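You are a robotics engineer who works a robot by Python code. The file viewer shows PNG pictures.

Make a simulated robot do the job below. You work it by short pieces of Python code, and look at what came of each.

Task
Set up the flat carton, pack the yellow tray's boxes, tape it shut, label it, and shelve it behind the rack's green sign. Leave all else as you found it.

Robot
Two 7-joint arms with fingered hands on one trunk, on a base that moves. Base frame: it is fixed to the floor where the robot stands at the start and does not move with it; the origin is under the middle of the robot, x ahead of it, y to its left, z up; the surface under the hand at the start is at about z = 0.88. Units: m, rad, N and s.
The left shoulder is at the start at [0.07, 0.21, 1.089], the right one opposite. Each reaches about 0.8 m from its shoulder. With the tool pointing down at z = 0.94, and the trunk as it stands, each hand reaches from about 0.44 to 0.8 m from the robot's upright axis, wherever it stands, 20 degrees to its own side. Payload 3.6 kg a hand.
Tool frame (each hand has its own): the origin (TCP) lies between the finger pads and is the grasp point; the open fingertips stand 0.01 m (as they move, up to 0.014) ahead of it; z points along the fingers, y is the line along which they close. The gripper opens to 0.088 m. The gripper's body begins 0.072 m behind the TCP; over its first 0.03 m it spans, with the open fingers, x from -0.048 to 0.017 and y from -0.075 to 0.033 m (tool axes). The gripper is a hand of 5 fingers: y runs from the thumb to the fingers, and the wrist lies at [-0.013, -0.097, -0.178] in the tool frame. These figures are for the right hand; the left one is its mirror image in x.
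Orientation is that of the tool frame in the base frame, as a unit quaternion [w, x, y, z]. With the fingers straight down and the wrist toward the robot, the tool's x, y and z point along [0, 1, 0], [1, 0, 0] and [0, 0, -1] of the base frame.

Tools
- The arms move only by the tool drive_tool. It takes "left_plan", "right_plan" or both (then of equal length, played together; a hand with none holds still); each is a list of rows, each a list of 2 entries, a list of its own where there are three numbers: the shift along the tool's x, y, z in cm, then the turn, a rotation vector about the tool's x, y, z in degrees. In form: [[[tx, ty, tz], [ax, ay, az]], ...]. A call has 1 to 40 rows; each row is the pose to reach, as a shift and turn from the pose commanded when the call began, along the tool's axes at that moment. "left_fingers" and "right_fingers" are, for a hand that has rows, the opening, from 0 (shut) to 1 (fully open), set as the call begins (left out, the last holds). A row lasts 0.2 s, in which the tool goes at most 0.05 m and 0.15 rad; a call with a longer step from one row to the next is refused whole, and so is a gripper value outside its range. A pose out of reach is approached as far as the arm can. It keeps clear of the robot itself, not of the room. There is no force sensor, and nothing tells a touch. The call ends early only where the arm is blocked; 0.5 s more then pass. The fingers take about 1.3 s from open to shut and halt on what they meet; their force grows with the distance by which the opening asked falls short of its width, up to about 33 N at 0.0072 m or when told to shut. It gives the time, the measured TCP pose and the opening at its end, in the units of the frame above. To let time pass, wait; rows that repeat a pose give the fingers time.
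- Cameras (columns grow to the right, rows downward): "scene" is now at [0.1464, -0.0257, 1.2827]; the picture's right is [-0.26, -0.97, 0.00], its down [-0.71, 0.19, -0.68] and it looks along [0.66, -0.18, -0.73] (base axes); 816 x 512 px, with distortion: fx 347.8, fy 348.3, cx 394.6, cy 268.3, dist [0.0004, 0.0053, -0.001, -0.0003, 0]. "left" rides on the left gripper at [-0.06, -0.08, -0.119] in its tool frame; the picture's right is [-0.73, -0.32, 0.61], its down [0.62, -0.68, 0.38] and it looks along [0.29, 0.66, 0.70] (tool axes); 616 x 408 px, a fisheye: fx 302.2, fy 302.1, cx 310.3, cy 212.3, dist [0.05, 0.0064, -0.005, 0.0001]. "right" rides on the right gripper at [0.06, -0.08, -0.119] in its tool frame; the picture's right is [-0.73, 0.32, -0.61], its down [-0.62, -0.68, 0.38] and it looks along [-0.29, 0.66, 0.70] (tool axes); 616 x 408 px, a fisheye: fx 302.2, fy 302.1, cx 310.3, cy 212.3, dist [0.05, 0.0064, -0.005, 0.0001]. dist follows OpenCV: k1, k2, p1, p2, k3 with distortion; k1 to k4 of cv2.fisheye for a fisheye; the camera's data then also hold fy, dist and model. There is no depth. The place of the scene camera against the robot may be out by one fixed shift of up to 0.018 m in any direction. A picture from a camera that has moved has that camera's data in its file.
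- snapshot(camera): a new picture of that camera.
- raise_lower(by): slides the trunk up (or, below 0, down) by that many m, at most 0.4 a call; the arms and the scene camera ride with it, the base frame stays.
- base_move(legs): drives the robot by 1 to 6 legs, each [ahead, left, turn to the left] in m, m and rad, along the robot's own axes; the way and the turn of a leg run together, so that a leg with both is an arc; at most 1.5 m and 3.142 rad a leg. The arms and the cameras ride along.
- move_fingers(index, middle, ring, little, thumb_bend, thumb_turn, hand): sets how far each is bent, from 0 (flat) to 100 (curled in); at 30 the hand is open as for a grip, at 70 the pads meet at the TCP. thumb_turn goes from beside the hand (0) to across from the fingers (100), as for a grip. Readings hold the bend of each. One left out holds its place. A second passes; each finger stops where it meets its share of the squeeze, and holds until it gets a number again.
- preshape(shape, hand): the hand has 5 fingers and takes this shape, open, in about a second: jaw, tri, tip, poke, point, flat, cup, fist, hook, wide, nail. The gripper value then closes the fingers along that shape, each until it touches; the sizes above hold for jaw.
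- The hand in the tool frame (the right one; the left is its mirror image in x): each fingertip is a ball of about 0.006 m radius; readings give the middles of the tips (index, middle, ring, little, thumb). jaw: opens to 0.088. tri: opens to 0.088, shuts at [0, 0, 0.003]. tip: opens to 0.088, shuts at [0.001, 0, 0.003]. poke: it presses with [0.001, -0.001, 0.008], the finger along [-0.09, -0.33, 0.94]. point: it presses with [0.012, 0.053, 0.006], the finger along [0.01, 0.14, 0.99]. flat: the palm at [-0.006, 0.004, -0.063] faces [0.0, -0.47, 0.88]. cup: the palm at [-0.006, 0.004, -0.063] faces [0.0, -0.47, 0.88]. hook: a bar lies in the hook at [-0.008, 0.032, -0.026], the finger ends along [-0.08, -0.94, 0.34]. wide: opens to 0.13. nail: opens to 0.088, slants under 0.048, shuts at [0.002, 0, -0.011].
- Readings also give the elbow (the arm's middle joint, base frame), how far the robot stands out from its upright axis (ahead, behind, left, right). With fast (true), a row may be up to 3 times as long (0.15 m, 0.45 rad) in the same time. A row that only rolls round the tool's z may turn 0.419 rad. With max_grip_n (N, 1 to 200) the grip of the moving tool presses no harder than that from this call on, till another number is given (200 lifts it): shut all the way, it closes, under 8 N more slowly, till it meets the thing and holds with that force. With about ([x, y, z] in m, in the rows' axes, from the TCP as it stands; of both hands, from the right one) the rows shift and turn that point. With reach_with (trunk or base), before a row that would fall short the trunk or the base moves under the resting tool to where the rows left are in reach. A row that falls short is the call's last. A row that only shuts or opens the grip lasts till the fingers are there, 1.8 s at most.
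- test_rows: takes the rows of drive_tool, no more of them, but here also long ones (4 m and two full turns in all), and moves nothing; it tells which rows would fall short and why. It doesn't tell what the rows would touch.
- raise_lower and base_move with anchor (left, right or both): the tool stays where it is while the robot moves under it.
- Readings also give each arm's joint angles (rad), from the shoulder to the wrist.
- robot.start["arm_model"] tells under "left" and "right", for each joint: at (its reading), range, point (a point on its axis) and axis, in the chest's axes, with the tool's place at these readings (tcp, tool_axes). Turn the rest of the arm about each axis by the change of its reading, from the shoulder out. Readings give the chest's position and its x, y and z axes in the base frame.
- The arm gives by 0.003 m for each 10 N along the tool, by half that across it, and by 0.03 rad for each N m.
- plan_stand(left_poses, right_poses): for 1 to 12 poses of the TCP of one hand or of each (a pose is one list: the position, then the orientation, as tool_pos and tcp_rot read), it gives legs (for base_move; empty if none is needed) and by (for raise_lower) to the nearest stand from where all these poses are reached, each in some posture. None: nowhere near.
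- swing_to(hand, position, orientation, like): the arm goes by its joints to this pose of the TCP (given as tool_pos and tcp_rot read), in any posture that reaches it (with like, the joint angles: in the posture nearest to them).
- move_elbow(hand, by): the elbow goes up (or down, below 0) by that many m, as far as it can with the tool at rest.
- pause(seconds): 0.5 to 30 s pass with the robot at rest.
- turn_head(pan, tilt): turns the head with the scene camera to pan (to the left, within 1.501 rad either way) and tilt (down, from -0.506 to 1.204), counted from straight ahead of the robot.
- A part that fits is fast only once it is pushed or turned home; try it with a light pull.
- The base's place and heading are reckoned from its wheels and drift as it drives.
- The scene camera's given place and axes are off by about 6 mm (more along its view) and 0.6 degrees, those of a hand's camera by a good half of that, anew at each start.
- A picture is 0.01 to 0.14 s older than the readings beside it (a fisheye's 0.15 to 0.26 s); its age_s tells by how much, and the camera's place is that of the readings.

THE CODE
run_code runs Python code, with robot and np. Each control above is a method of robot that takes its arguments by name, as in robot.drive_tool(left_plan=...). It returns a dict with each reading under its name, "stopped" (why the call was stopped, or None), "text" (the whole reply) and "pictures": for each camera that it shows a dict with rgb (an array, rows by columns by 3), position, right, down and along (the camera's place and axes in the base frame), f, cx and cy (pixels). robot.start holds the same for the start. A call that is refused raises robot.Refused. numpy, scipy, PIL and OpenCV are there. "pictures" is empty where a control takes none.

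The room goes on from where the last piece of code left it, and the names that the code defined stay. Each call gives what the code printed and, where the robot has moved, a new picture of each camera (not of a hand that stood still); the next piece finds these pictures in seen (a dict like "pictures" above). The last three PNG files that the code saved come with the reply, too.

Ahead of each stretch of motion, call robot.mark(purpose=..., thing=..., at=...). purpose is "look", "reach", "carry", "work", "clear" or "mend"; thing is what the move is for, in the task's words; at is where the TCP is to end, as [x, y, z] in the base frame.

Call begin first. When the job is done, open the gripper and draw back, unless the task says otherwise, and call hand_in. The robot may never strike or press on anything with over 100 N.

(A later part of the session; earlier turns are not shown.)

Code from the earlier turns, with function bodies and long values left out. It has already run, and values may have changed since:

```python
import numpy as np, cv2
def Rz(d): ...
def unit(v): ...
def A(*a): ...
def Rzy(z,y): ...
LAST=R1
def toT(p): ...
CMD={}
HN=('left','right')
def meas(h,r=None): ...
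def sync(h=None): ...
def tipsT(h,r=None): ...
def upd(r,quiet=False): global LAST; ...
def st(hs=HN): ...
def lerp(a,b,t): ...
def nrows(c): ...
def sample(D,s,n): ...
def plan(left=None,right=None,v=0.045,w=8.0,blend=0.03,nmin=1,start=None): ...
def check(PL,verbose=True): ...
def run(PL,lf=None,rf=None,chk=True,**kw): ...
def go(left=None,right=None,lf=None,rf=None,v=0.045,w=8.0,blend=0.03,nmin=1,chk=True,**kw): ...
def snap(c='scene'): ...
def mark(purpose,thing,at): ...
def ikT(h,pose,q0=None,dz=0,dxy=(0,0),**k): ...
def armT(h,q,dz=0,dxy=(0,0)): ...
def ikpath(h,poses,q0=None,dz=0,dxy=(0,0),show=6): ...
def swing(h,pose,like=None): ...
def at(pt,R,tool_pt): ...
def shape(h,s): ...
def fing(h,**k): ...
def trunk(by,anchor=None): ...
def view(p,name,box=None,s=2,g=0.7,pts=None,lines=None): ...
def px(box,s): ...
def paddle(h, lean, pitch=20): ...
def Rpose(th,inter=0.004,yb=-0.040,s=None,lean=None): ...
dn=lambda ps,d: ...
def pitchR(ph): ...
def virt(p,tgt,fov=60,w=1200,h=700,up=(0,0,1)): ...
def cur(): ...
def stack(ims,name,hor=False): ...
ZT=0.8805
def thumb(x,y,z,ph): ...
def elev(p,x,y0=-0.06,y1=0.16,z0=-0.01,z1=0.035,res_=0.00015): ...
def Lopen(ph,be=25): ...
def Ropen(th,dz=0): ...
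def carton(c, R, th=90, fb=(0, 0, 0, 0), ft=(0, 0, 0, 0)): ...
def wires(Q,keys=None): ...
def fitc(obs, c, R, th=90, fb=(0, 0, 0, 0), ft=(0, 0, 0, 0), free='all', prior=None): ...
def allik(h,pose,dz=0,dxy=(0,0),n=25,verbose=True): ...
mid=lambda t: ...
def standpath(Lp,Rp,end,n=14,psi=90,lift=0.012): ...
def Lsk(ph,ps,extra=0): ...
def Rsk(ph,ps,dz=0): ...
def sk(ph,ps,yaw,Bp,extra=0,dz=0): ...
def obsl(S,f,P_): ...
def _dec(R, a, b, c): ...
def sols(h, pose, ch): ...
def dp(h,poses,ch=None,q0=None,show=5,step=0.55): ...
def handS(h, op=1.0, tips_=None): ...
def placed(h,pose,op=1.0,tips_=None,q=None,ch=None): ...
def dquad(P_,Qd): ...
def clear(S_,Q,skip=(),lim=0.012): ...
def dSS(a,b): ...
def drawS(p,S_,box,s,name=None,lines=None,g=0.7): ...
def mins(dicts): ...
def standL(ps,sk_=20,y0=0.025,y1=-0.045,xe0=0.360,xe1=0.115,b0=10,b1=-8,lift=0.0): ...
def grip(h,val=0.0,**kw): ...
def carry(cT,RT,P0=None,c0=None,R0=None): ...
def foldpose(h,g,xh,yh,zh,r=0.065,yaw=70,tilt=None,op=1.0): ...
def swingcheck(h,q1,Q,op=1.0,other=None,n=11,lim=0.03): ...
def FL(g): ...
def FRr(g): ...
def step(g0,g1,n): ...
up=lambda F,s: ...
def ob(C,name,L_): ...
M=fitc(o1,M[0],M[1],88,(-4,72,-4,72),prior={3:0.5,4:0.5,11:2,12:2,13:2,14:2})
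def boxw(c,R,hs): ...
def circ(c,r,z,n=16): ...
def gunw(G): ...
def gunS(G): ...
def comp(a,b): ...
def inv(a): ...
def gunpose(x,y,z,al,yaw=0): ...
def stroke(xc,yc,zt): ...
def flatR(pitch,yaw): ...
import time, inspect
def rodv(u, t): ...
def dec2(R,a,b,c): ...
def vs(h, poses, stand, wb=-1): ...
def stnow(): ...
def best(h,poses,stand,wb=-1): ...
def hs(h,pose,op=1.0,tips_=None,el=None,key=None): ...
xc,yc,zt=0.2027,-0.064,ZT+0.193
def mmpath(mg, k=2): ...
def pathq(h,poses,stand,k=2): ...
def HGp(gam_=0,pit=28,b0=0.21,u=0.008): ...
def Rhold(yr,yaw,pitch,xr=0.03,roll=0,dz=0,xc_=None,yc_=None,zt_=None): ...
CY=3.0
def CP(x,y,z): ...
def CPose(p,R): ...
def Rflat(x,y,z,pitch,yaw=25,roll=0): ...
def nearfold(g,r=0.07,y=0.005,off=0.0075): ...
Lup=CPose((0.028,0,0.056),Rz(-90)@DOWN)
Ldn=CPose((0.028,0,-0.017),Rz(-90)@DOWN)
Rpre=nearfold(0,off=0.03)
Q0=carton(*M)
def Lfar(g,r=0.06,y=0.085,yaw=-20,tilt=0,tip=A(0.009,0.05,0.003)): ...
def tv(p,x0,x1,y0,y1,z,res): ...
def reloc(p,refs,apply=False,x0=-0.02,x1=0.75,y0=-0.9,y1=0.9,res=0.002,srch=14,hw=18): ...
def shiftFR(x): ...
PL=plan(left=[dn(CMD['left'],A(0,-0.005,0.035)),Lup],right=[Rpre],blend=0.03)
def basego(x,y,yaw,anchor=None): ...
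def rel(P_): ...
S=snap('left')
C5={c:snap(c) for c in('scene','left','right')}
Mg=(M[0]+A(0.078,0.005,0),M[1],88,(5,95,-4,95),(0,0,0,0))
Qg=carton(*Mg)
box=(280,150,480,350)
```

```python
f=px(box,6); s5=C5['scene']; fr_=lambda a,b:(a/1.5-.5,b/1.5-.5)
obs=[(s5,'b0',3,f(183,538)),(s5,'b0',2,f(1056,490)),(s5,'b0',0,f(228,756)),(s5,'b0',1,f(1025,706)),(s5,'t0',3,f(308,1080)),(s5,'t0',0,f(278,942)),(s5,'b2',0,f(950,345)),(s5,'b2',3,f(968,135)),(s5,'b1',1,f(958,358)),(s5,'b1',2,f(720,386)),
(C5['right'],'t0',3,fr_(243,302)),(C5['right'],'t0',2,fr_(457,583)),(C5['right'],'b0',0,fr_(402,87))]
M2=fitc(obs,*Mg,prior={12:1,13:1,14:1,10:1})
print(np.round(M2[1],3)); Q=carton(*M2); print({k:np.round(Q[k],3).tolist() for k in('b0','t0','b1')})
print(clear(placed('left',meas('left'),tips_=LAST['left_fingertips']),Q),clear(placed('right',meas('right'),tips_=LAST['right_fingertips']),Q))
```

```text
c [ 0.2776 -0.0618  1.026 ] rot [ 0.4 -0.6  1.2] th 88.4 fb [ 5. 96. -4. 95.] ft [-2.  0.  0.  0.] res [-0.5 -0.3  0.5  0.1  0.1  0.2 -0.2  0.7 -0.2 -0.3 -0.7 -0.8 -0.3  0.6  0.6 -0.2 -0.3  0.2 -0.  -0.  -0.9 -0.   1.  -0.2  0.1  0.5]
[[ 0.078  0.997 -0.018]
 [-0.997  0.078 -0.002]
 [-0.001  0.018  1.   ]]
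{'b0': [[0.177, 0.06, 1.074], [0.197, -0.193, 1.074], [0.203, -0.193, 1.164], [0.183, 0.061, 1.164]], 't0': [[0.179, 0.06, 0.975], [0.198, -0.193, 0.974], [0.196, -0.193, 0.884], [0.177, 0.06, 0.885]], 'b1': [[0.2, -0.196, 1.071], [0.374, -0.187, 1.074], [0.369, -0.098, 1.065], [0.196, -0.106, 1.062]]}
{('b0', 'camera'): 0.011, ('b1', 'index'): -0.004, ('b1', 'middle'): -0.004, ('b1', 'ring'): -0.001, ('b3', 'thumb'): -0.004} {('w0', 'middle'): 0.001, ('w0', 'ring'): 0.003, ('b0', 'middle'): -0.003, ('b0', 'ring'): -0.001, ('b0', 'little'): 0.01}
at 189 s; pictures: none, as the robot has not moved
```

```python
def hinge(Q,k):
    a,b=Q[k][0],Q[k][1]; d=unit((b-a)*A(1,1,0)); return (a+b)/2,np.cross(A(0,0,1),d)   # middle, inward normal
hm,hn=hinge(Q,'b3'); print(hm,hn); hm[2]=ZT+0.188
def pinchpose(hm,hn,inw,z,xo=-0.005,flip=False):
    # left hand, y toward the right (-Y)
    y=-hn if flip else hn; R=Rzy(A(0,0,-1),y); return (hm+hn*inw+R[:,0]*xo+A(0,0,z),R)
WSH=np.array([[-0.005,0.006,0.003],[0.009,0.006,0.003],[0.023,0.006,0],[0.036,0.008,-0.01],[0,-0.007,0.003]]); WOP=np.array(LAST['left_fingertips'])
def wtips(w):
    t=w/0.13; T_=WSH+(WOP-WSH)*t; T_[:,2]+=0.03*t*(1-t); return T_
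P1a=pinchpose(hm,hn,0.028,0.045); P1b=pinchpose(hm,hn,0.028,-0.052); P1c=pinchpose(hm,hn,0.002,-0.052)
Qr=carton(M2[0],M2[1],M2[2],(-2,68,-4,68),M2[4])
Rback=dn(nearfold(0,off=0.035),A(-0.005,0,0))
PL=plan(left=[dn(CMD['left'],A(0.02,0,0.065)),dn(P1a,A(0,0,0.008)),P1b],right=[dn(CMD['right'],A(-0.04,0,0.005)),Rback],blend=0.025,v=0.04)
print(len(PL['left']))
for h in HN: q=dp(h,PL[h],q0=LAST[h+'_joint angles'],show=2)
for k,p_ in enumerate(PL['left']): print(k,np.round(p_[0],3),clear(placed('left',p_,tips_=wtips(max(0.065,0.13-0.02*k))),Qr,lim=0.008))
print(clear(placed('left',P1c,tips_=wtips(0.006)),carton(M2[0],M2[1],M2[2],(-2,68,-4,176),M2[4])))
```

```text
[0.2666 0.0677 1.0731] [ 0.0494 -0.9988  0.    ]
8
left min margin 0.29 max step 0.13 cost 0.6
   0 [ 0.91  0.78 -0.95  1.31  1.57 -1.1  -0.84] 0.31 [0.02 0.22 1.27]
   7 [ 0.95  0.89 -1.18  1.04  1.94 -1.01 -1.28] 0.41 [0.02 0.25 1.28]
right min margin 0.3 max step 0.09 cost 0.2
   0 [ 0.94  0.23 -1.57  1.65  0.25 -0.73  0.9 ] 0.35 [-0.19 -0.41  1.22]
   7 [ 0.99  0.39 -1.57  2.16  0.29 -1.11  0.98] 0.3 [-0.21 -0.45  1.24]
0 [ 0.237 -0.063  1.077] {('b1', 'index'): -0.007, ('b1', 'middle'): -0.003, ('b1', 'ring'): -0.002, ('b1', 'little'): 0.003, ('b3', 'thumb'): -0.003}
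1 [ 0.247 -0.06   1.11 ] {('b1', 'index'): 0.005, ('b1', 'middle'): 0.005, ('b1', 'ring'): 0.008}
2 [ 0.255 -0.026  1.122] {}
3 [0.26  0.012 1.122] {}
4 [0.263 0.039 1.1  ] {('b3', 'index'): -0.005, ('b3', 'middle'): -0.005, ('b3', 'ring'): -0.007, ('b3', 'little'): 0.006}
5 [0.263 0.039 1.061] {('w3', 'thumb'): 0.003, ('b3', 'index'): -0.005, ('b3', 'middle'): -0.007, ('b3', 'ring'): -0.004, ('b3', 'little'): -0.005, ('b3', 'thumb'): 0.007}
6 [0.263 0.039 1.032] {('w3', 'thumb'): 0.003, ('b3', 'index'): -0.007, ('b3', 'middle'): -0.006, ('b3', 'ring'): -0.008, ('b3', 'little'): -0.006, ('b3', 'thumb'): 0.006, ('b3', 'palm'): -0.006}
7 [0.263 0.039 1.016] {('w3', 'thumb'): -0.001, ('b3', 'index'): 0.007, ('b3', 'ring'): 0.007, ('b3', 'little'): 0.001, ('b3', 'thumb'): -0.001, ('b3', 'palm'): -0.013}
{('w3', 'index'): 0.004, ('w3', 'middle'): 0.004, ('w3', 'ring'): 0.004, ('w3', 'little'): 0.003, ('w3', 'thumb'): -0.0, ('w3', 'palm'): 0.0, ('b3', 'index'): -0.001, ('b3', 'middle'): -0.001, ('b3', 'ring'): -0.0, ('b3', 'little'): 0.002, ('b3', 'thumb'): 0.004, ('b3', 'palm'): 0.0}
at 189 s; pictures: none, as the robot has not moved
```

```python
P1a=pinchpose(hm,hn,0.024,0.04); P1b=pinchpose(hm,hn,0.024,-0.045); P1c=pinchpose(hm,hn,0.001,-0.045)
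mark('mend','left short flap of the carton',P1b[0])
go(left=[dn(CMD['left'],A(0.015,0,0.065)),dn(P1a,A(0,0,0.012))],right=[dn(CMD['right'],A(-0.04,0,0.005)),Rback],blend=0.025,v=0.04)
S1=snap('left')
go(left=[P1b],lf=0.54,v=0.022); st(['left'])
stack([view(S1,None,None,1.3,0.6),view(snap('left'),None,None,1.3,0.6)],'a.png',True)
```

```text
left p [0.26   0.0449 1.0244] err mm [-2.8  1.4  0.9] deg [0.  0.2 0.6] w 0.0731 bend [35.0, 38.0, 40.0, 41.0, 39.0, 99.0] 
   q [0.754, 0.86, -0.794, 1.11, 1.686, -1.143, -1.199] elbow [-0.001  0.254  1.256]
chest [-0.3811 -0.0493  1.4005] t 192.8
at 193 s; pictures: scene, right, left, a.png
```

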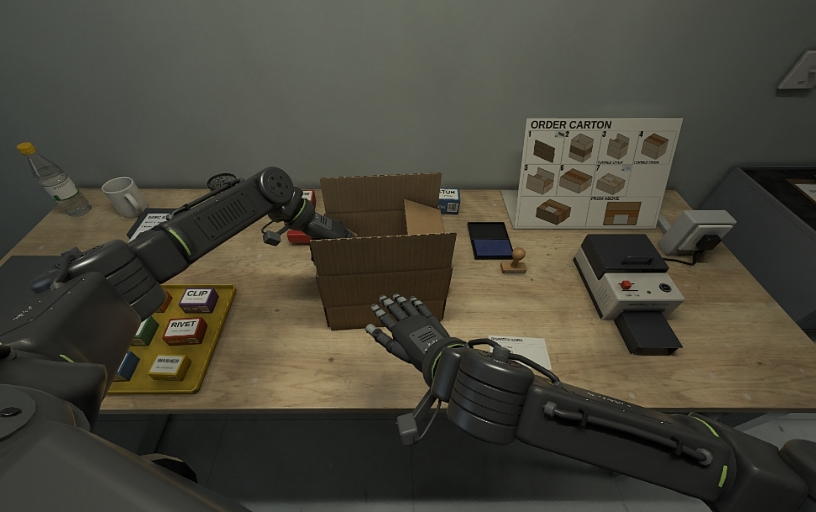

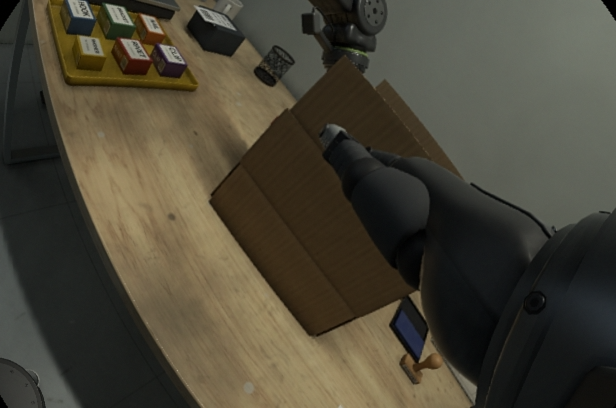

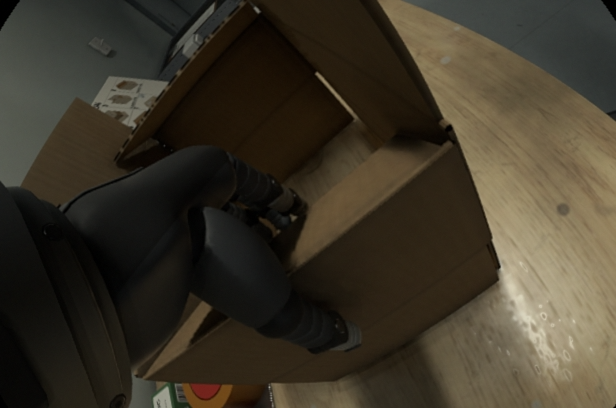

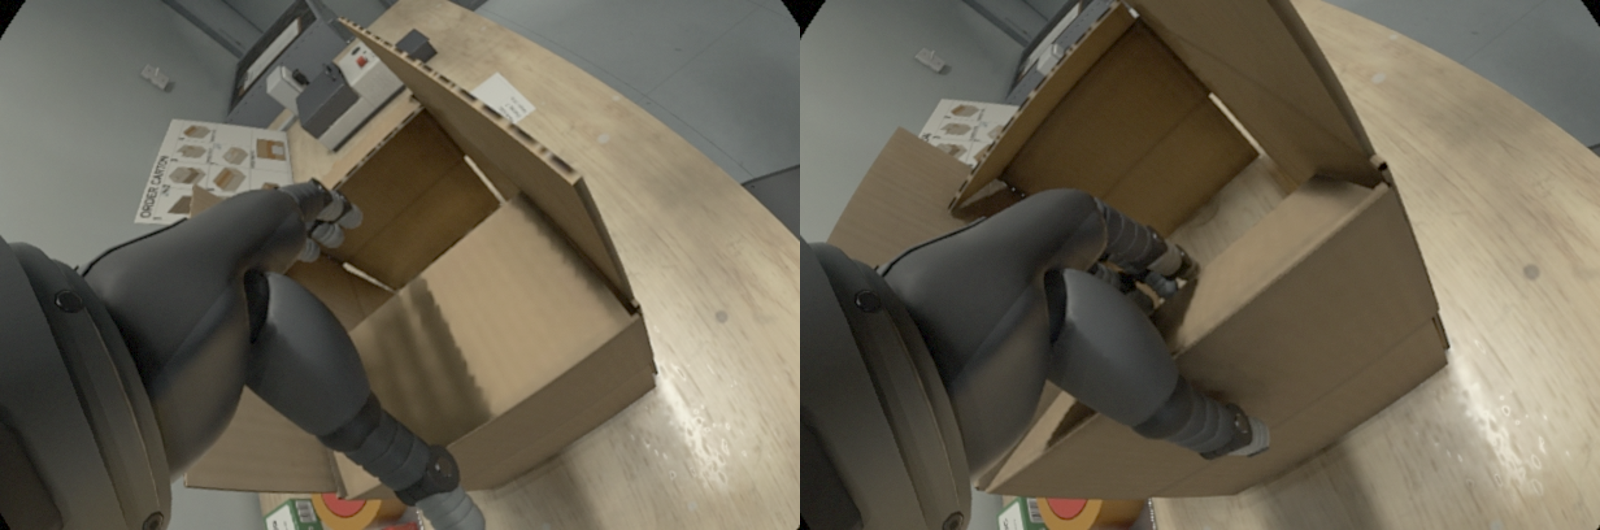

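```python
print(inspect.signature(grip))
mark('work','left short flap of the carton',P1c[0])
go(left=[P1c],lf=0.0,nmin=3,max_grip_n=14); print(LAST['left_width'])
grip('left',0.0); st(['left']); print(np.round(LAST['left_fingertips'],4))
```

```text
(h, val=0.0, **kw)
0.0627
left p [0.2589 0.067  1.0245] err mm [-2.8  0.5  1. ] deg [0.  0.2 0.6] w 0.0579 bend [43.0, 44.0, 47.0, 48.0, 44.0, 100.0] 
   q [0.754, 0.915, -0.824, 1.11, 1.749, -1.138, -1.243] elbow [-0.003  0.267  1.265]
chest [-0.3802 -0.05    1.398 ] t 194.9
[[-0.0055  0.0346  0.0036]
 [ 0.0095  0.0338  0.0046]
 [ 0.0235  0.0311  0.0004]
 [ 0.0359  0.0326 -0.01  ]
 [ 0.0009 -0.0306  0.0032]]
at 195 s; pictures: scene, left
```

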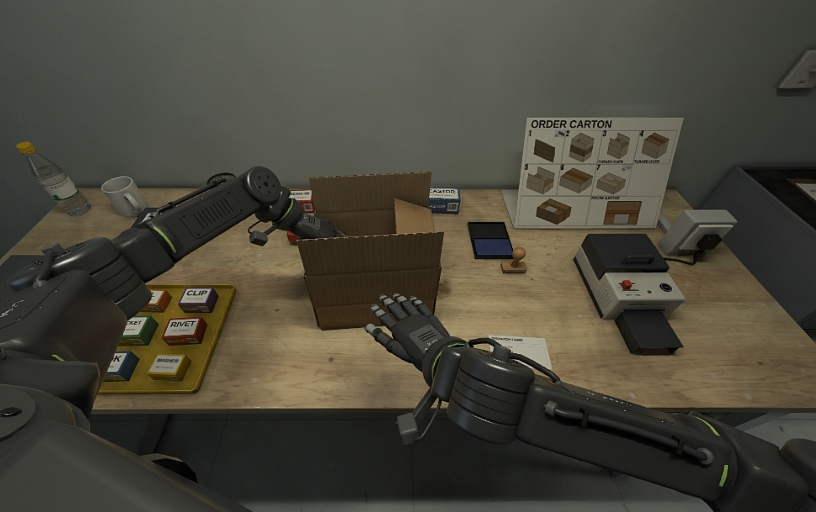

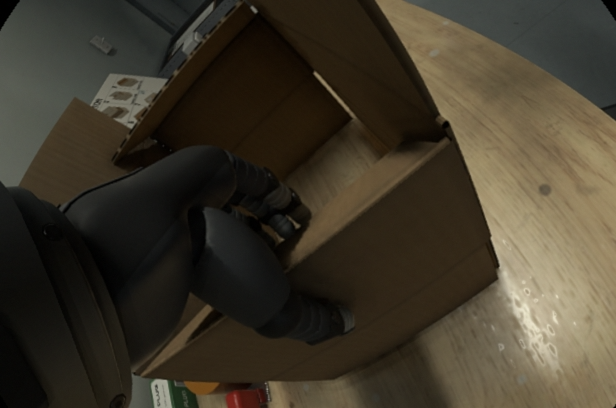

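```python
print(LAST['text'][:300])
C6={c:snap(c) for c in('scene','left','right')}
ims=[]
for g_ in (135,):
    Mg=(M2[0]+A(-0.002,0.022,-0.003),Rz(-0.5)@M[1],88,(-2,68,-4,g_),(0,0,0,0)); Qg=carton(*Mg)
    view(C6['left'],'a.png',(100,0,600,408),3,0.5,lines=wires(Qg,['b3','w3','b1','b0']))
view(C6['left'],'b.png',(100,0,600,408),3,0.5)
print(np.round(tipsT('left'),4))
```

```text
clock: 194.9
left_tool_pos: [0.6563, -0.0832, 1.0245]
left_tcp_rot: [0.0, 0.97, 0.242, -0.002]
left_width: 0.0579
left_shape: wide
left_bend: [43.0, 44.0, 47.0, 48.0, 44.0, 100.0]
left_fingertips: [[-0.0055, 0.0346, 0.0036], [0.0095, 0.0338, 0.0046], [0.0235, 0.0311, 0.0004], [0.0359, 0.0326, -0.01]
[[0.2554 0.0321 1.0209]
 [0.2704 0.0338 1.0198]
 [0.2842 0.0373 1.024 ]
 [0.2967 0.0365 1.0343]
 [0.2579 0.0976 1.0213]]
at 195 s; pictures: a.png, b.png
```

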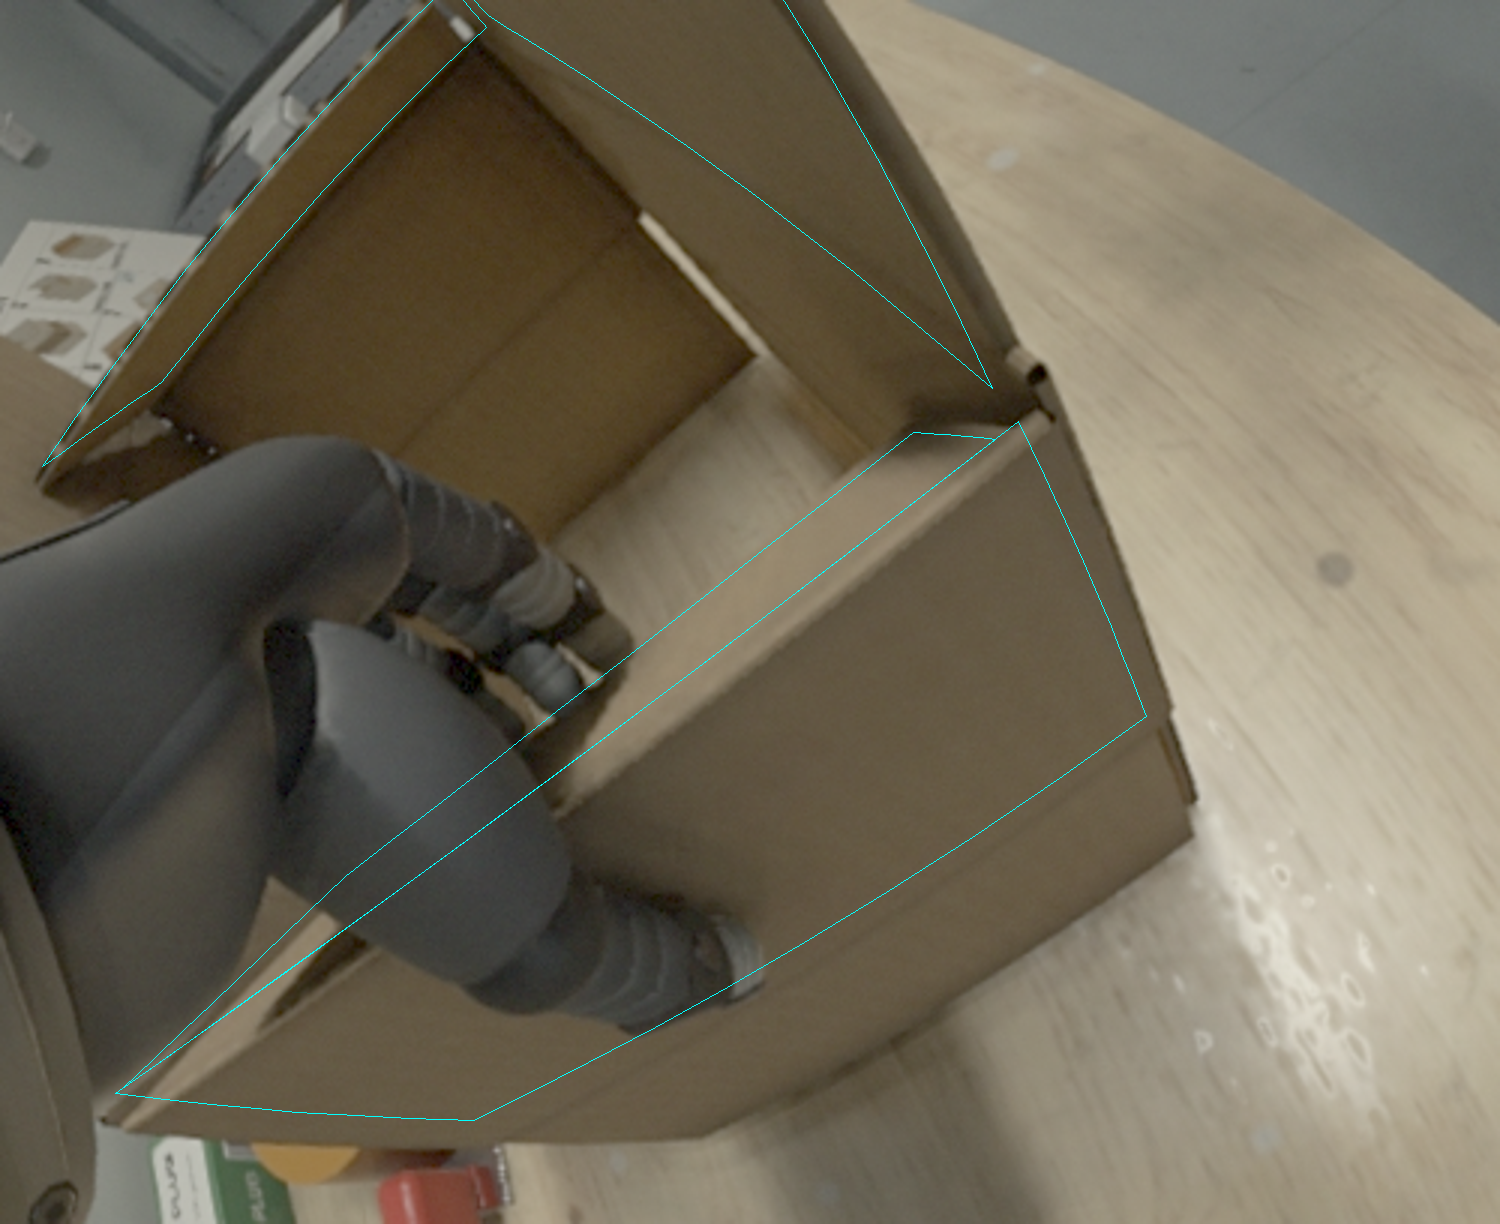

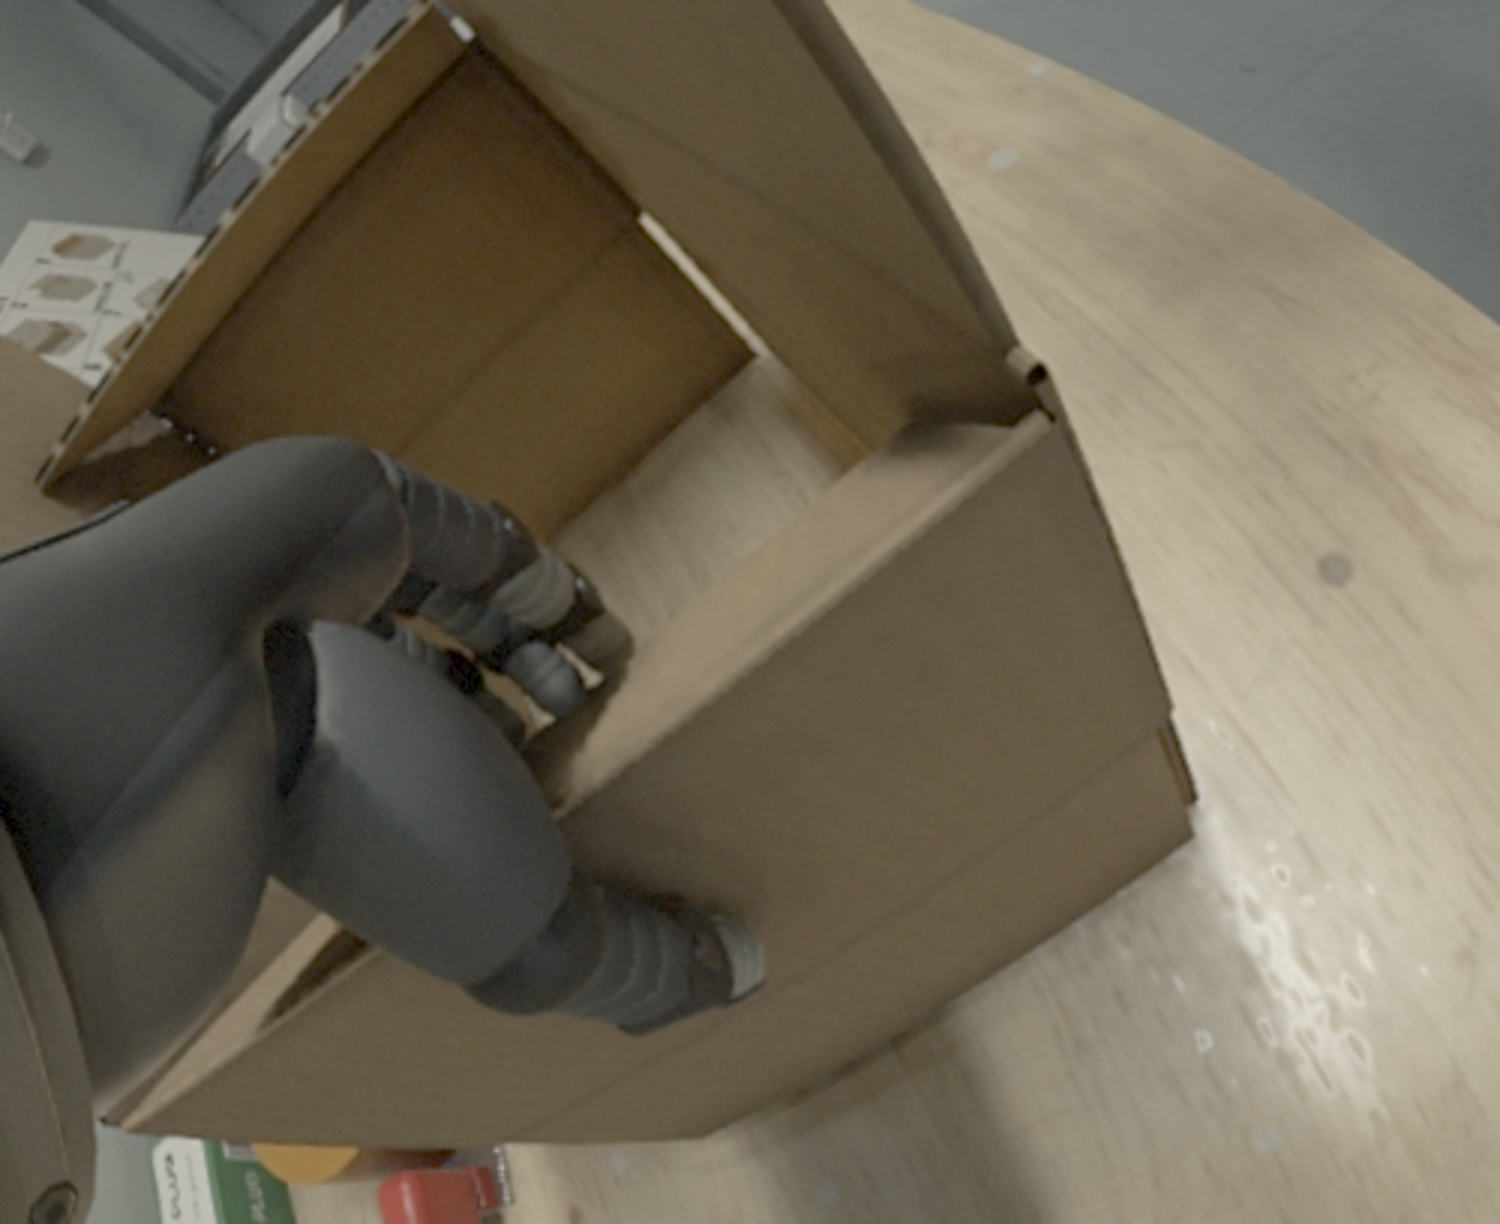

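```python
grip('left',0.0,max_grip_n=22); st(['left']); print(np.round(LAST['left_fingertips'],4))
```

```text
left p [0.259  0.0671 1.024 ] err mm [-2.7  0.7  0.5] deg [0.  0.2 0.6] w 0.0462 bend [48.0, 48.0, 50.0, 51.0, 51.0, 100.0] 
   q [0.754, 0.913, -0.826, 1.11, 1.749, -1.138, -1.243] elbow [-0.003  0.267  1.265]
chest [-0.38   -0.0498  1.398 ] t 195.8
[[-0.004   0.0302  0.0047]
 [ 0.0091  0.0302  0.0024]
 [ 0.0224  0.0283 -0.0005]
 [ 0.0363  0.0296 -0.0099]
 [-0.0004 -0.0261  0.0018]]
at 196 s; pictures: scene, left
```

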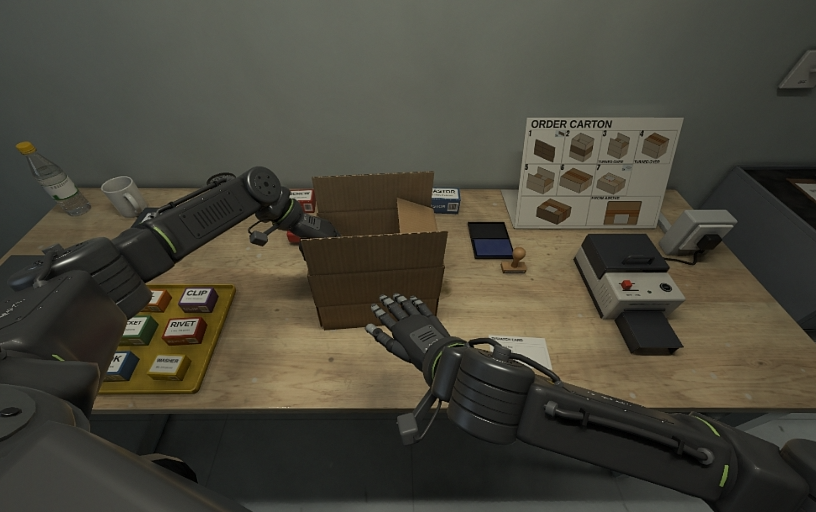

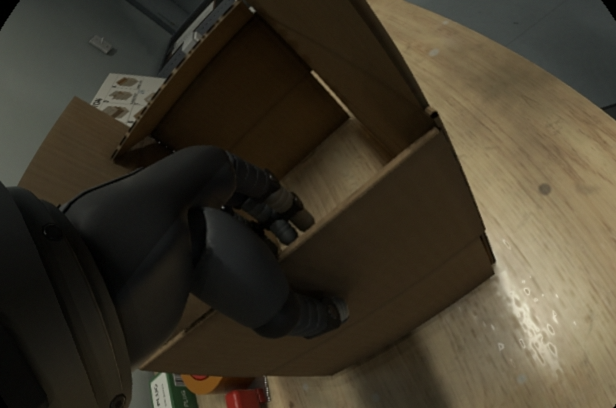

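```python
P1d=dn(CMD['left'],A(-0.07,-0.012,0.001))
mark('mend','carton',P1d[0])
go(left=[P1d],right=[dn(CMD['right'],A(-0.008,0,0))],lf=0.0,v=0.016,max_grip_n=200); st(['left'])
grip('left',0.0); print(LAST['left_width']); print(np.round(tipsT('left'),4))
```

```text
left p [0.1887 0.0554 1.0244] err mm [-3.   1.  -0.1] deg [0.5 0.  0.2] w 0.0077 bend [66.0, 68.0, 68.0, 69.0, 67.0, 100.0] 
   q [0.567, 1.086, -0.819, 1.522, 1.716, -0.97, -1.028] elbow [-0.038  0.313  1.272]
chest [-0.3801 -0.0499  1.398 ] t 198.6
0.0087
[[0.1905 0.0431 1.0221]
 [0.1985 0.0468 1.0223]
 [0.2119 0.053  1.0262]
 [0.2258 0.0465 1.0347]
 [0.1858 0.0597 1.0246]]
at 200 s; pictures: scene, right, left
```

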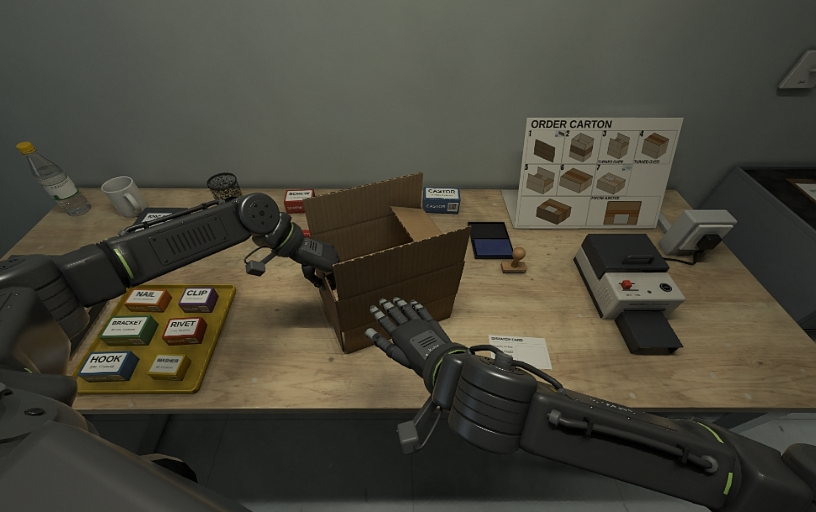

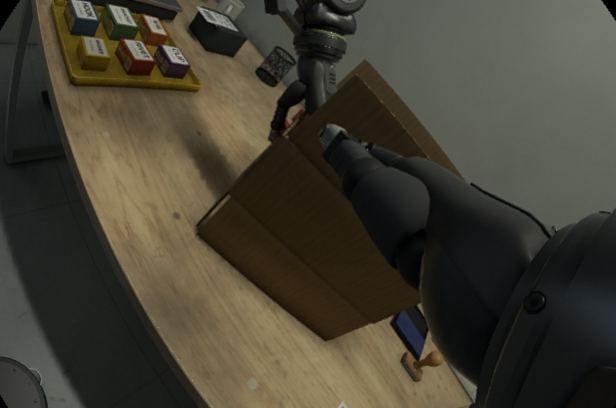

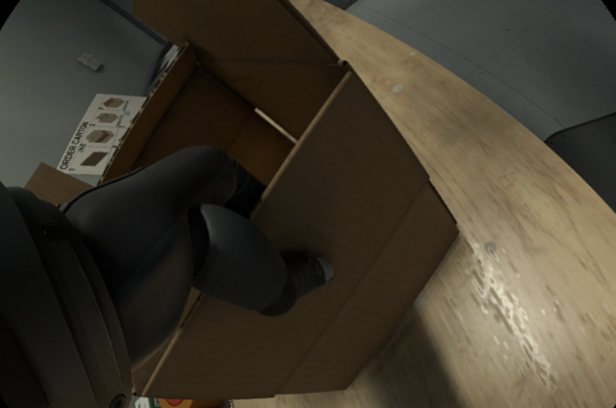

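```python
C7={c:snap(c) for c in('scene','left','right')}
box=(280,160,490,370); view(C7['scene'],'a.png',box,6,0.55);
```

```text
at 200 s; pictures: a.png
```

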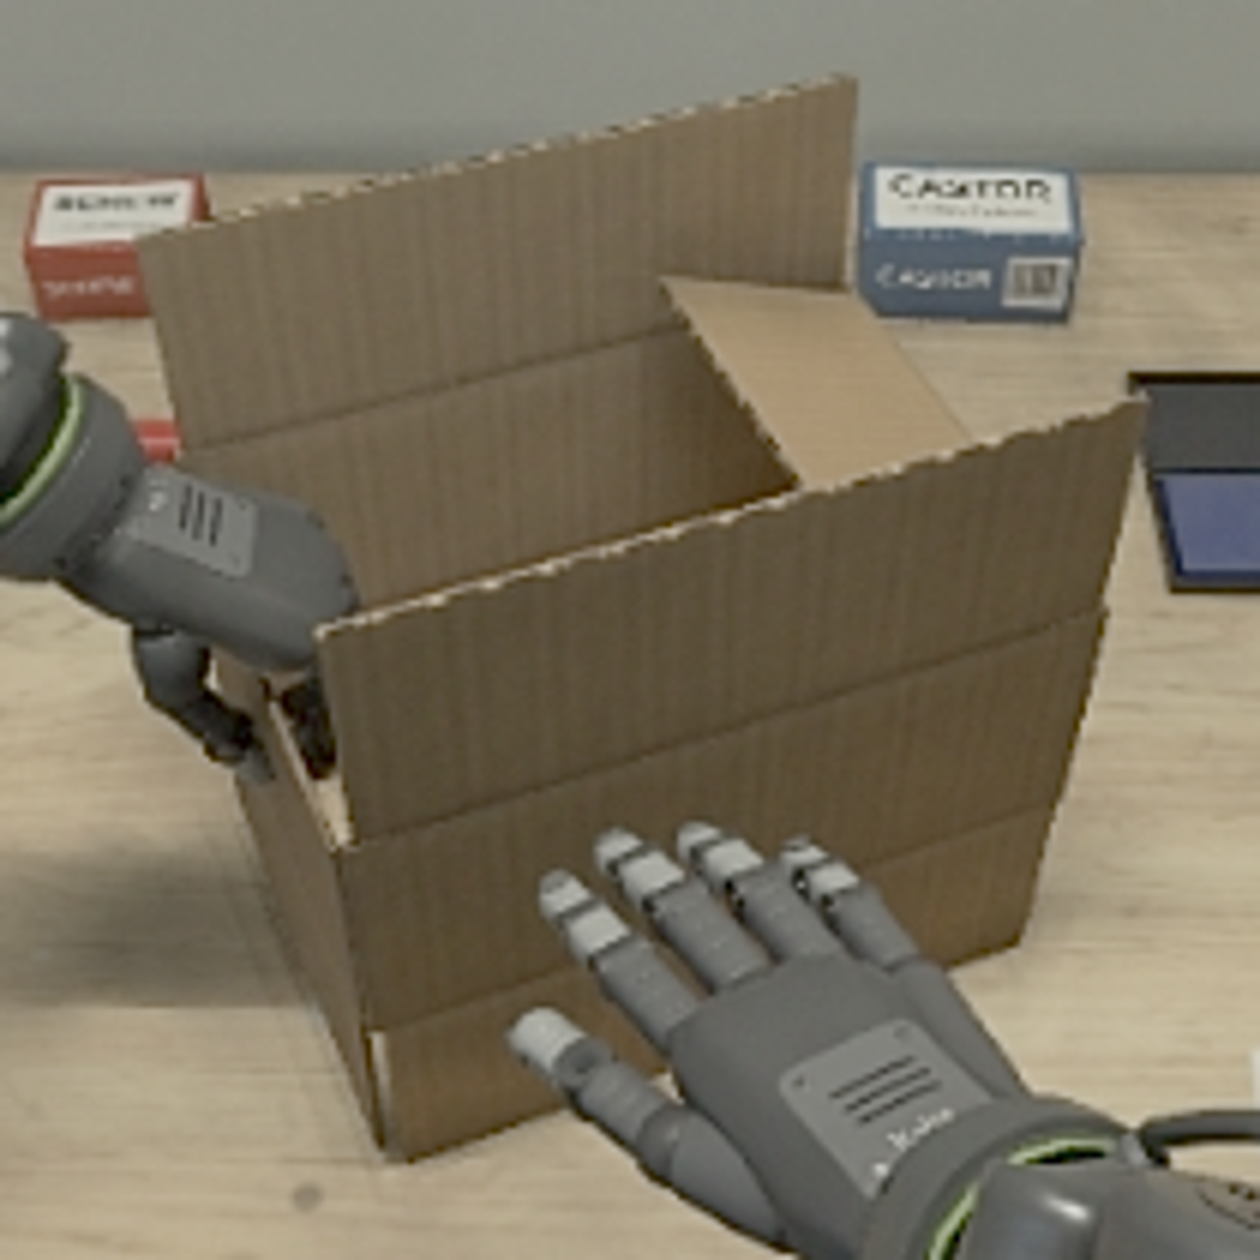

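```python
f=px(box,6); s5=C7['scene']
obs=[(s5,'b0',3,f(318,632)),(s5,'b0',2,f(1145,398)),(s5,'b0',0,f(355,850)),(s5,'b0',1,f(1097,612)),(s5,'t0',3,f(398,1160)),(s5,'t0',2,f(1018,945)),(s5,'t0',0,f(385,1033)),(s5,'b2',0,f(848,287)),(s5,'b2',3,f(857,76)),(s5,'b2',2,f(137,238)),(s5,'b2',1,f(186,452)),(s5,'b1',2,f(661,279))]
M3=fitc(obs,A(0.24,-0.065,1.023),Rz(18)@M[1],88,(-2,68,-4,178),(0,0,0,0),prior={2:0.002,10:1,11:2,12:1,13:1,14:1})
Q=carton(*M3); print(np.round(M3[1],3)); hl,nl=hinge(Q,'b3'); hr,nr=hinge(Q,'b1'); print(hl,nl,hr,nr); hr[2]=hl[2]=ZT+0.188
P2a=pinchpose(hr,nr,0.024,0.045,0.015,True); P2b=pinchpose(hr,nr,0.024,-0.043,0.015,True)
print(np.round(P2b[0],3),np.round(P2b[1],2))
Qr=carton(M3[0],M3[1],M3[2],(-2,68,-4,95),M3[4])
PL=plan(left=[dn(CMD['left'],A(0.005,-0.028,0.01)),dn(CMD['left'],A(0.015,-0.03,0.095)),dn(P2a,A(0,0,0.015)),P2b],v=0.04)
q=dp('left',PL['left'],q0=LAST['left_joint angles'],show=4)
for k,p_ in enumerate(PL['left']): print(k,np.round(p_[0],3),clear(placed('left',p_,tips_=wtips(0.07),q=None if q is None else q[k]),Qr,lim=0.008))
```

```text
c [ 0.2477 -0.0645  1.0243] rot [1.5 0.5 1.6] th 91.4 fb [  3.  67.  -5. 178.] ft [-1.  0.  0.  0.] res [-0.   0.1 -0.2  0.1 -0.1 -0.2  0.3  0.3  0.8  0.3 -0.4 -0.8 -0.6 -0.9 -0.2  0.8  0.4 -0.1  0.2 -0.3  0.1  1.3 -0.1 -0.1]
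[[ 0.388  0.922  0.001]
 [-0.921  0.388 -0.024]
 [-0.022  0.008  1.   ]]
[0.1973 0.0542 1.0742] [ 0.4103 -0.912   0.    ] [ 0.2982 -0.1854  1.0684] [-0.4103  0.912   0.    ]
[ 0.302 -0.157  1.026] [[ 0.91  0.41  0.  ]
 [ 0.41 -0.91  0.  ]
 [ 0.    0.   -1.  ]]
left min margin 0.3 max step 0.15 cost 1.1
   0 [ 0.65  1.05 -0.88  1.5   1.71 -0.98 -0.99] 0.44 [-0.03  0.3   1.27]
   4 [ 0.97  0.93 -0.99  1.47  1.6  -1.08 -0.65] 0.33 [0.02 0.26 1.3 ]
   7 [ 1.17  0.62 -1.14  1.15  1.44 -1.   -0.41] 0.41 [0.05 0.16 1.31]
   11 [ 1.08  0.42 -1.19  0.79  1.48 -0.8  -0.58] 0.61 [0.05 0.11 1.27]
0 [0.195 0.036 1.032] {('b3', 'index'): -0.005, ('b3', 'middle'): -0.008, ('b3', 'ring'): -0.007, ('b3', 'little'): -0.006}
1 [0.2   0.026 1.063] {('w3', 'thumb'): 0.004, ('b3', 'index'): -0.001, ('b3', 'middle'): -0.001, ('b3', 'ring'): -0.005, ('b3', 'little'): 0.005, ('b3', 'thumb'): 0.008}
2 [0.205 0.024 1.1  ] {}
3 [ 0.22  -0.001  1.121] {}
4 [ 0.237 -0.034  1.122] {}
5 [ 0.255 -0.067  1.124] {}
6 [ 0.272 -0.1    1.126] {}
7 [ 0.289 -0.133  1.127] {}
8 [ 0.302 -0.157  1.106] {('b1', 'thumb'): -0.002}
9 [ 0.302 -0.157  1.069] {('b1', 'thumb'): -0.009}
10 [ 0.302 -0.157  1.041] {('b1', 'thumb'): -0.012}
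11 [ 0.302 -0.157  1.026] {('w1', 'index'): -0.001, ('w1', 'middle'): 0.001, ('w1', 'ring'): 0.001, ('w1', 'little'): 0.002, ('b1', 'index'): -0.001, ('b1', 'middle'): -0.001, ('b1', 'ring'): -0.0, ('b1', 'little'): 0.001, ('b1', 'thumb'): -0.011, ('b1', 'palm'): 0.001, ('b1', 'wrist'): -0.001}
at 200 s; pictures: none, as the robot has not moved
```

```python
mark('reach','right short flap of the carton',P2a[0])
p0=CMD['left']; R1=Rz(18)@p0[1]
go(left=[(p0[0]+nl*0.02,lerp(p0,(p0[0],R1),0.4)[1])],lf=0.54,nmin=3)
go(left=[(p0[0]+nl*0.03+A(0,0,0.092),R1),dn(P2a,A(0,0,0.012))],v=0.04); st(['left'])
C8={c:snap(c) for c in('scene','left','right')}
view(C8['scene'],'a.png',box,6,0.55,lines=wires(Qr,['b0','b2','t0','b3']));
```

```text
left p [ 0.3015 -0.1572  1.1258] err mm [-0.5  0.1  0.3] deg [ 0.3 -0.   0.1] w 0.0685 bend [38.0, 38.0, 38.0, 39.0, 40.0, 98.0] 
   q [1.103, 0.496, -0.935, 1.065, 1.243, -1.086, -0.384] elbow [0.054 0.13  1.289]
chest [-0.3799 -0.051   1.3976] t 203.7
at 204 s; pictures: scene, left, a.png
```

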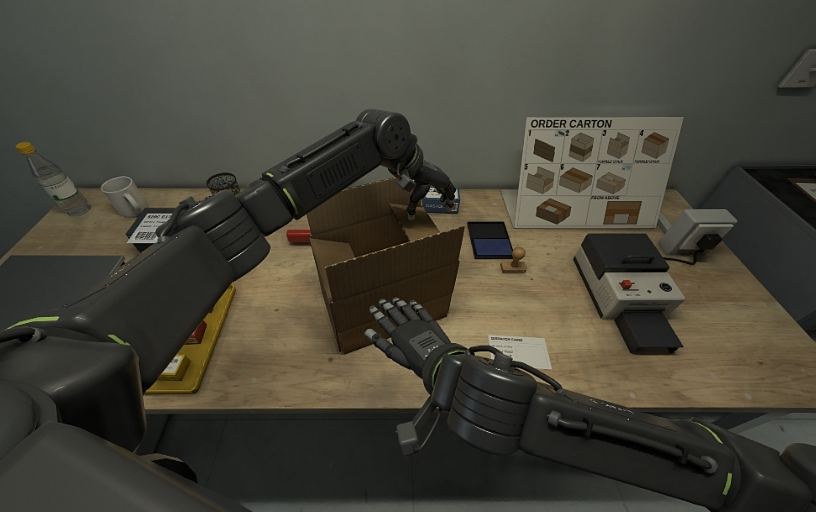

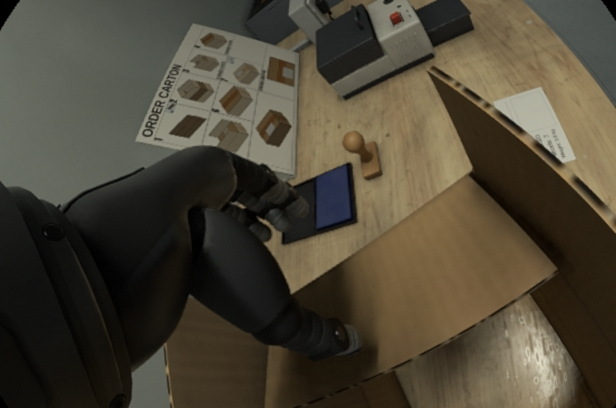

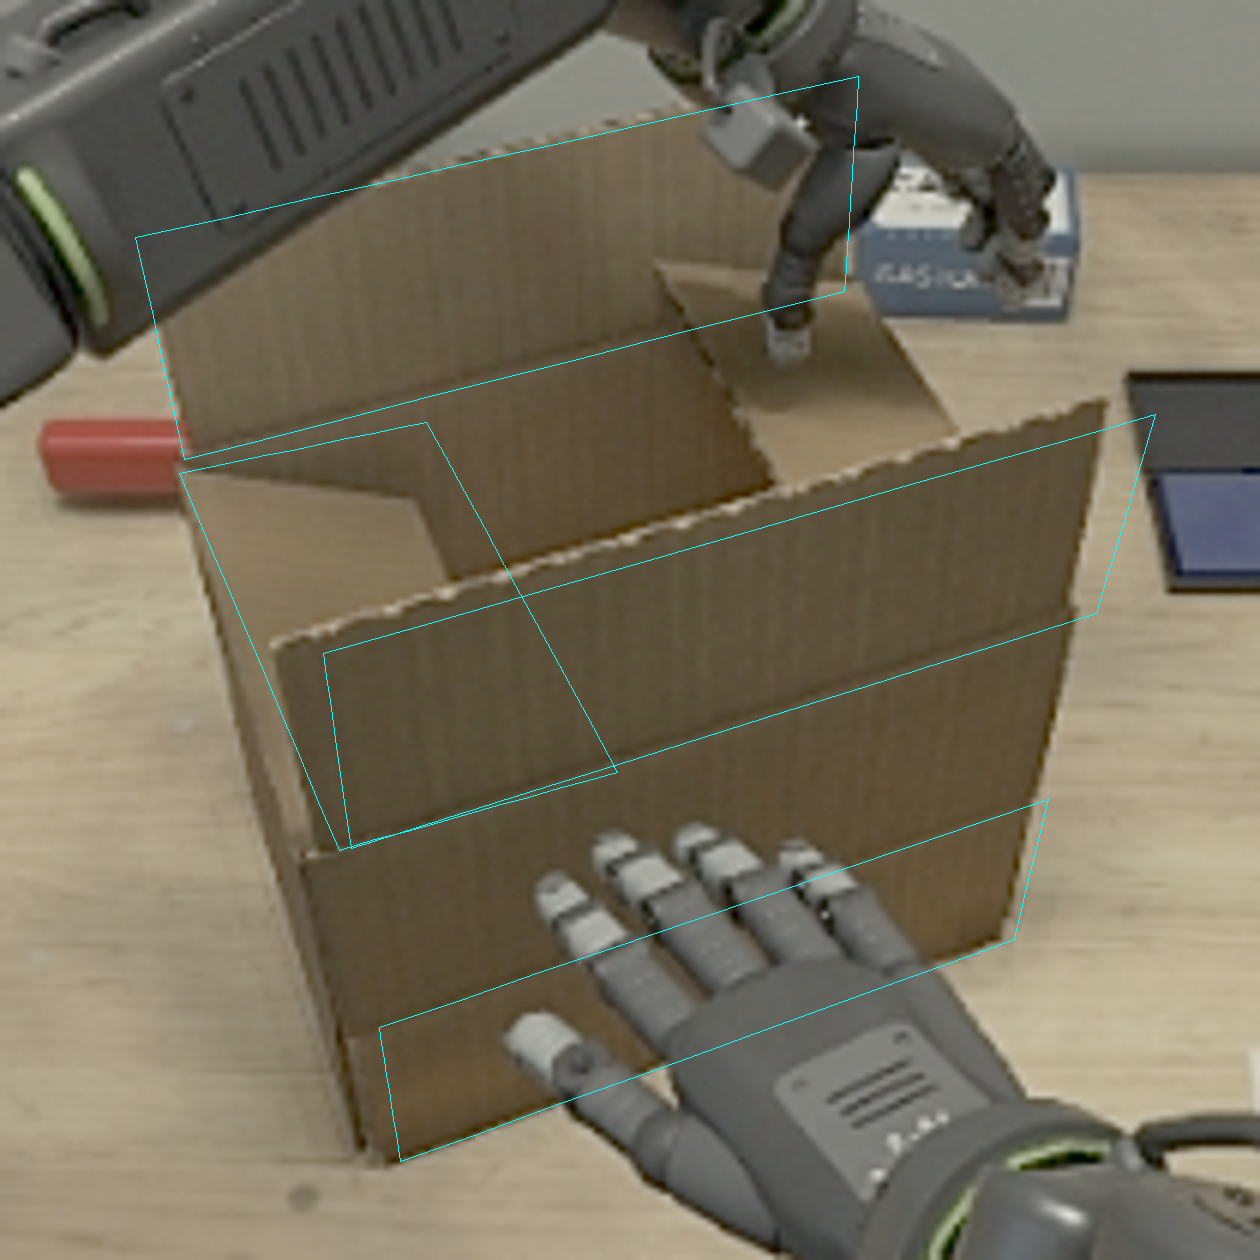

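```python
s5=C8['scene']; l8=C8['left']
obs=[(s5,'b0',3,f(272,645)),(s5,'b0',2,f(1105,400)),(s5,'b0',0,f(308,858)),(s5,'b0',1,f(1070,607)),(s5,'t0',3,f(383,1165)),(s5,'t0',2,f(1005,940)),(s5,'b2',1,f(185,458)),(s5,'b1',2,f(653,261)),(s5,'b3',3,f(413,497)),(s5,'b3',0,f(183,468)),
 (l8,'b1',0,(470,175)),(l8,'b1',3,(556,270)),(l8,'b0',2,(431,68))]
M4=fitc(obs,A(0.247,-0.06,1.022),Rz(19.5)@M[1],89,(0,68,-4,120),(0,0,0,0),prior={2:0.002,9:2,11:2,12:1,13:1,14:1})
Q=carton(*M4); hr,nr=hinge(Q,'b1'); print(hr,nr); hr[2]=ZT+0.188
P2b=pinchpose(hr,nr,0.024,-0.043,0.015,True); print(np.round(P2b[0],4),np.round(CMD['left'][0],4))
```

```text
c [ 0.2516 -0.0601  1.0215] rot [-0.3  0.5 -1. ] th 88.0 fb [ -0.  66.  -4. 117.] ft [-2.  0.  0.  0.] res [-1.4  0.9 -0.   1.1  0.2 -1.4 -1.2  0.8 -0.1 -0.5 -0.6  0.2  1.  -0.1  0.1  0.4  1.   0.5  0.5  0.6 -1.1  0.9  0.9 -0.3 -0.7 -0.4]
[ 0.2998 -0.1805  1.0693] [-0.3376  0.9413  0.    ]
[ 0.3058 -0.1529  1.0255] [ 0.302  -0.1574  1.1255]
at 204 s; pictures: none, as the robot has not moved
```

```python
hl,nl=hinge(Q,'b3')
P2c=pinchpose(hr,nr,0.0125,-0.043,0.015,True)
mark('work','right short flap of the carton',P2c[0])
go(left=[dn(P2b,A(0,0,0.06)),P2b],v=0.025)
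go(left=[P2c],lf=0.22,nmin=3); grip('left',0.22); st(['left']); print(np.round(tipsT('left'),4))
def about(pose,c,R): return (c+R@(pose[0]-c),R@pose[1])
PLd=[about(P2c,hl,Rz(-a)) for a in (6,12,18)]; print(np.round(PLd[-1][0],3)); dp('left',PLd,q0=LAST['left_joint angles'],show=0)
S1=snap('left'); view(S1,'a.png',None,2,0.55);
```

```text
left p [ 0.3092 -0.1617  1.0245] err mm [-0.5  2.  -1. ] deg [0.2 0.1 0.3] w 0.02 bend [64.0, 64.0, 59.0, 45.0, 57.0, 100.0] 
   q [1.035, 0.316, -0.888, 0.653, 1.328, -0.935, -0.787] elbow [0.036 0.078 1.26 ]
chest [-0.379  -0.0512  1.3976] t 208.8
[[ 0.3081 -0.1749  1.0213]
 [ 0.3225 -0.1703  1.0218]
 [ 0.3369 -0.1716  1.0239]
 [ 0.3555 -0.1819  1.0339]
 [ 0.3033 -0.1445  1.0238]]
[ 0.235 -0.186  1.026]
left min margin 0.35 max step 0.12 cost 0.5
at 209 s; pictures: scene, left, a.png
```

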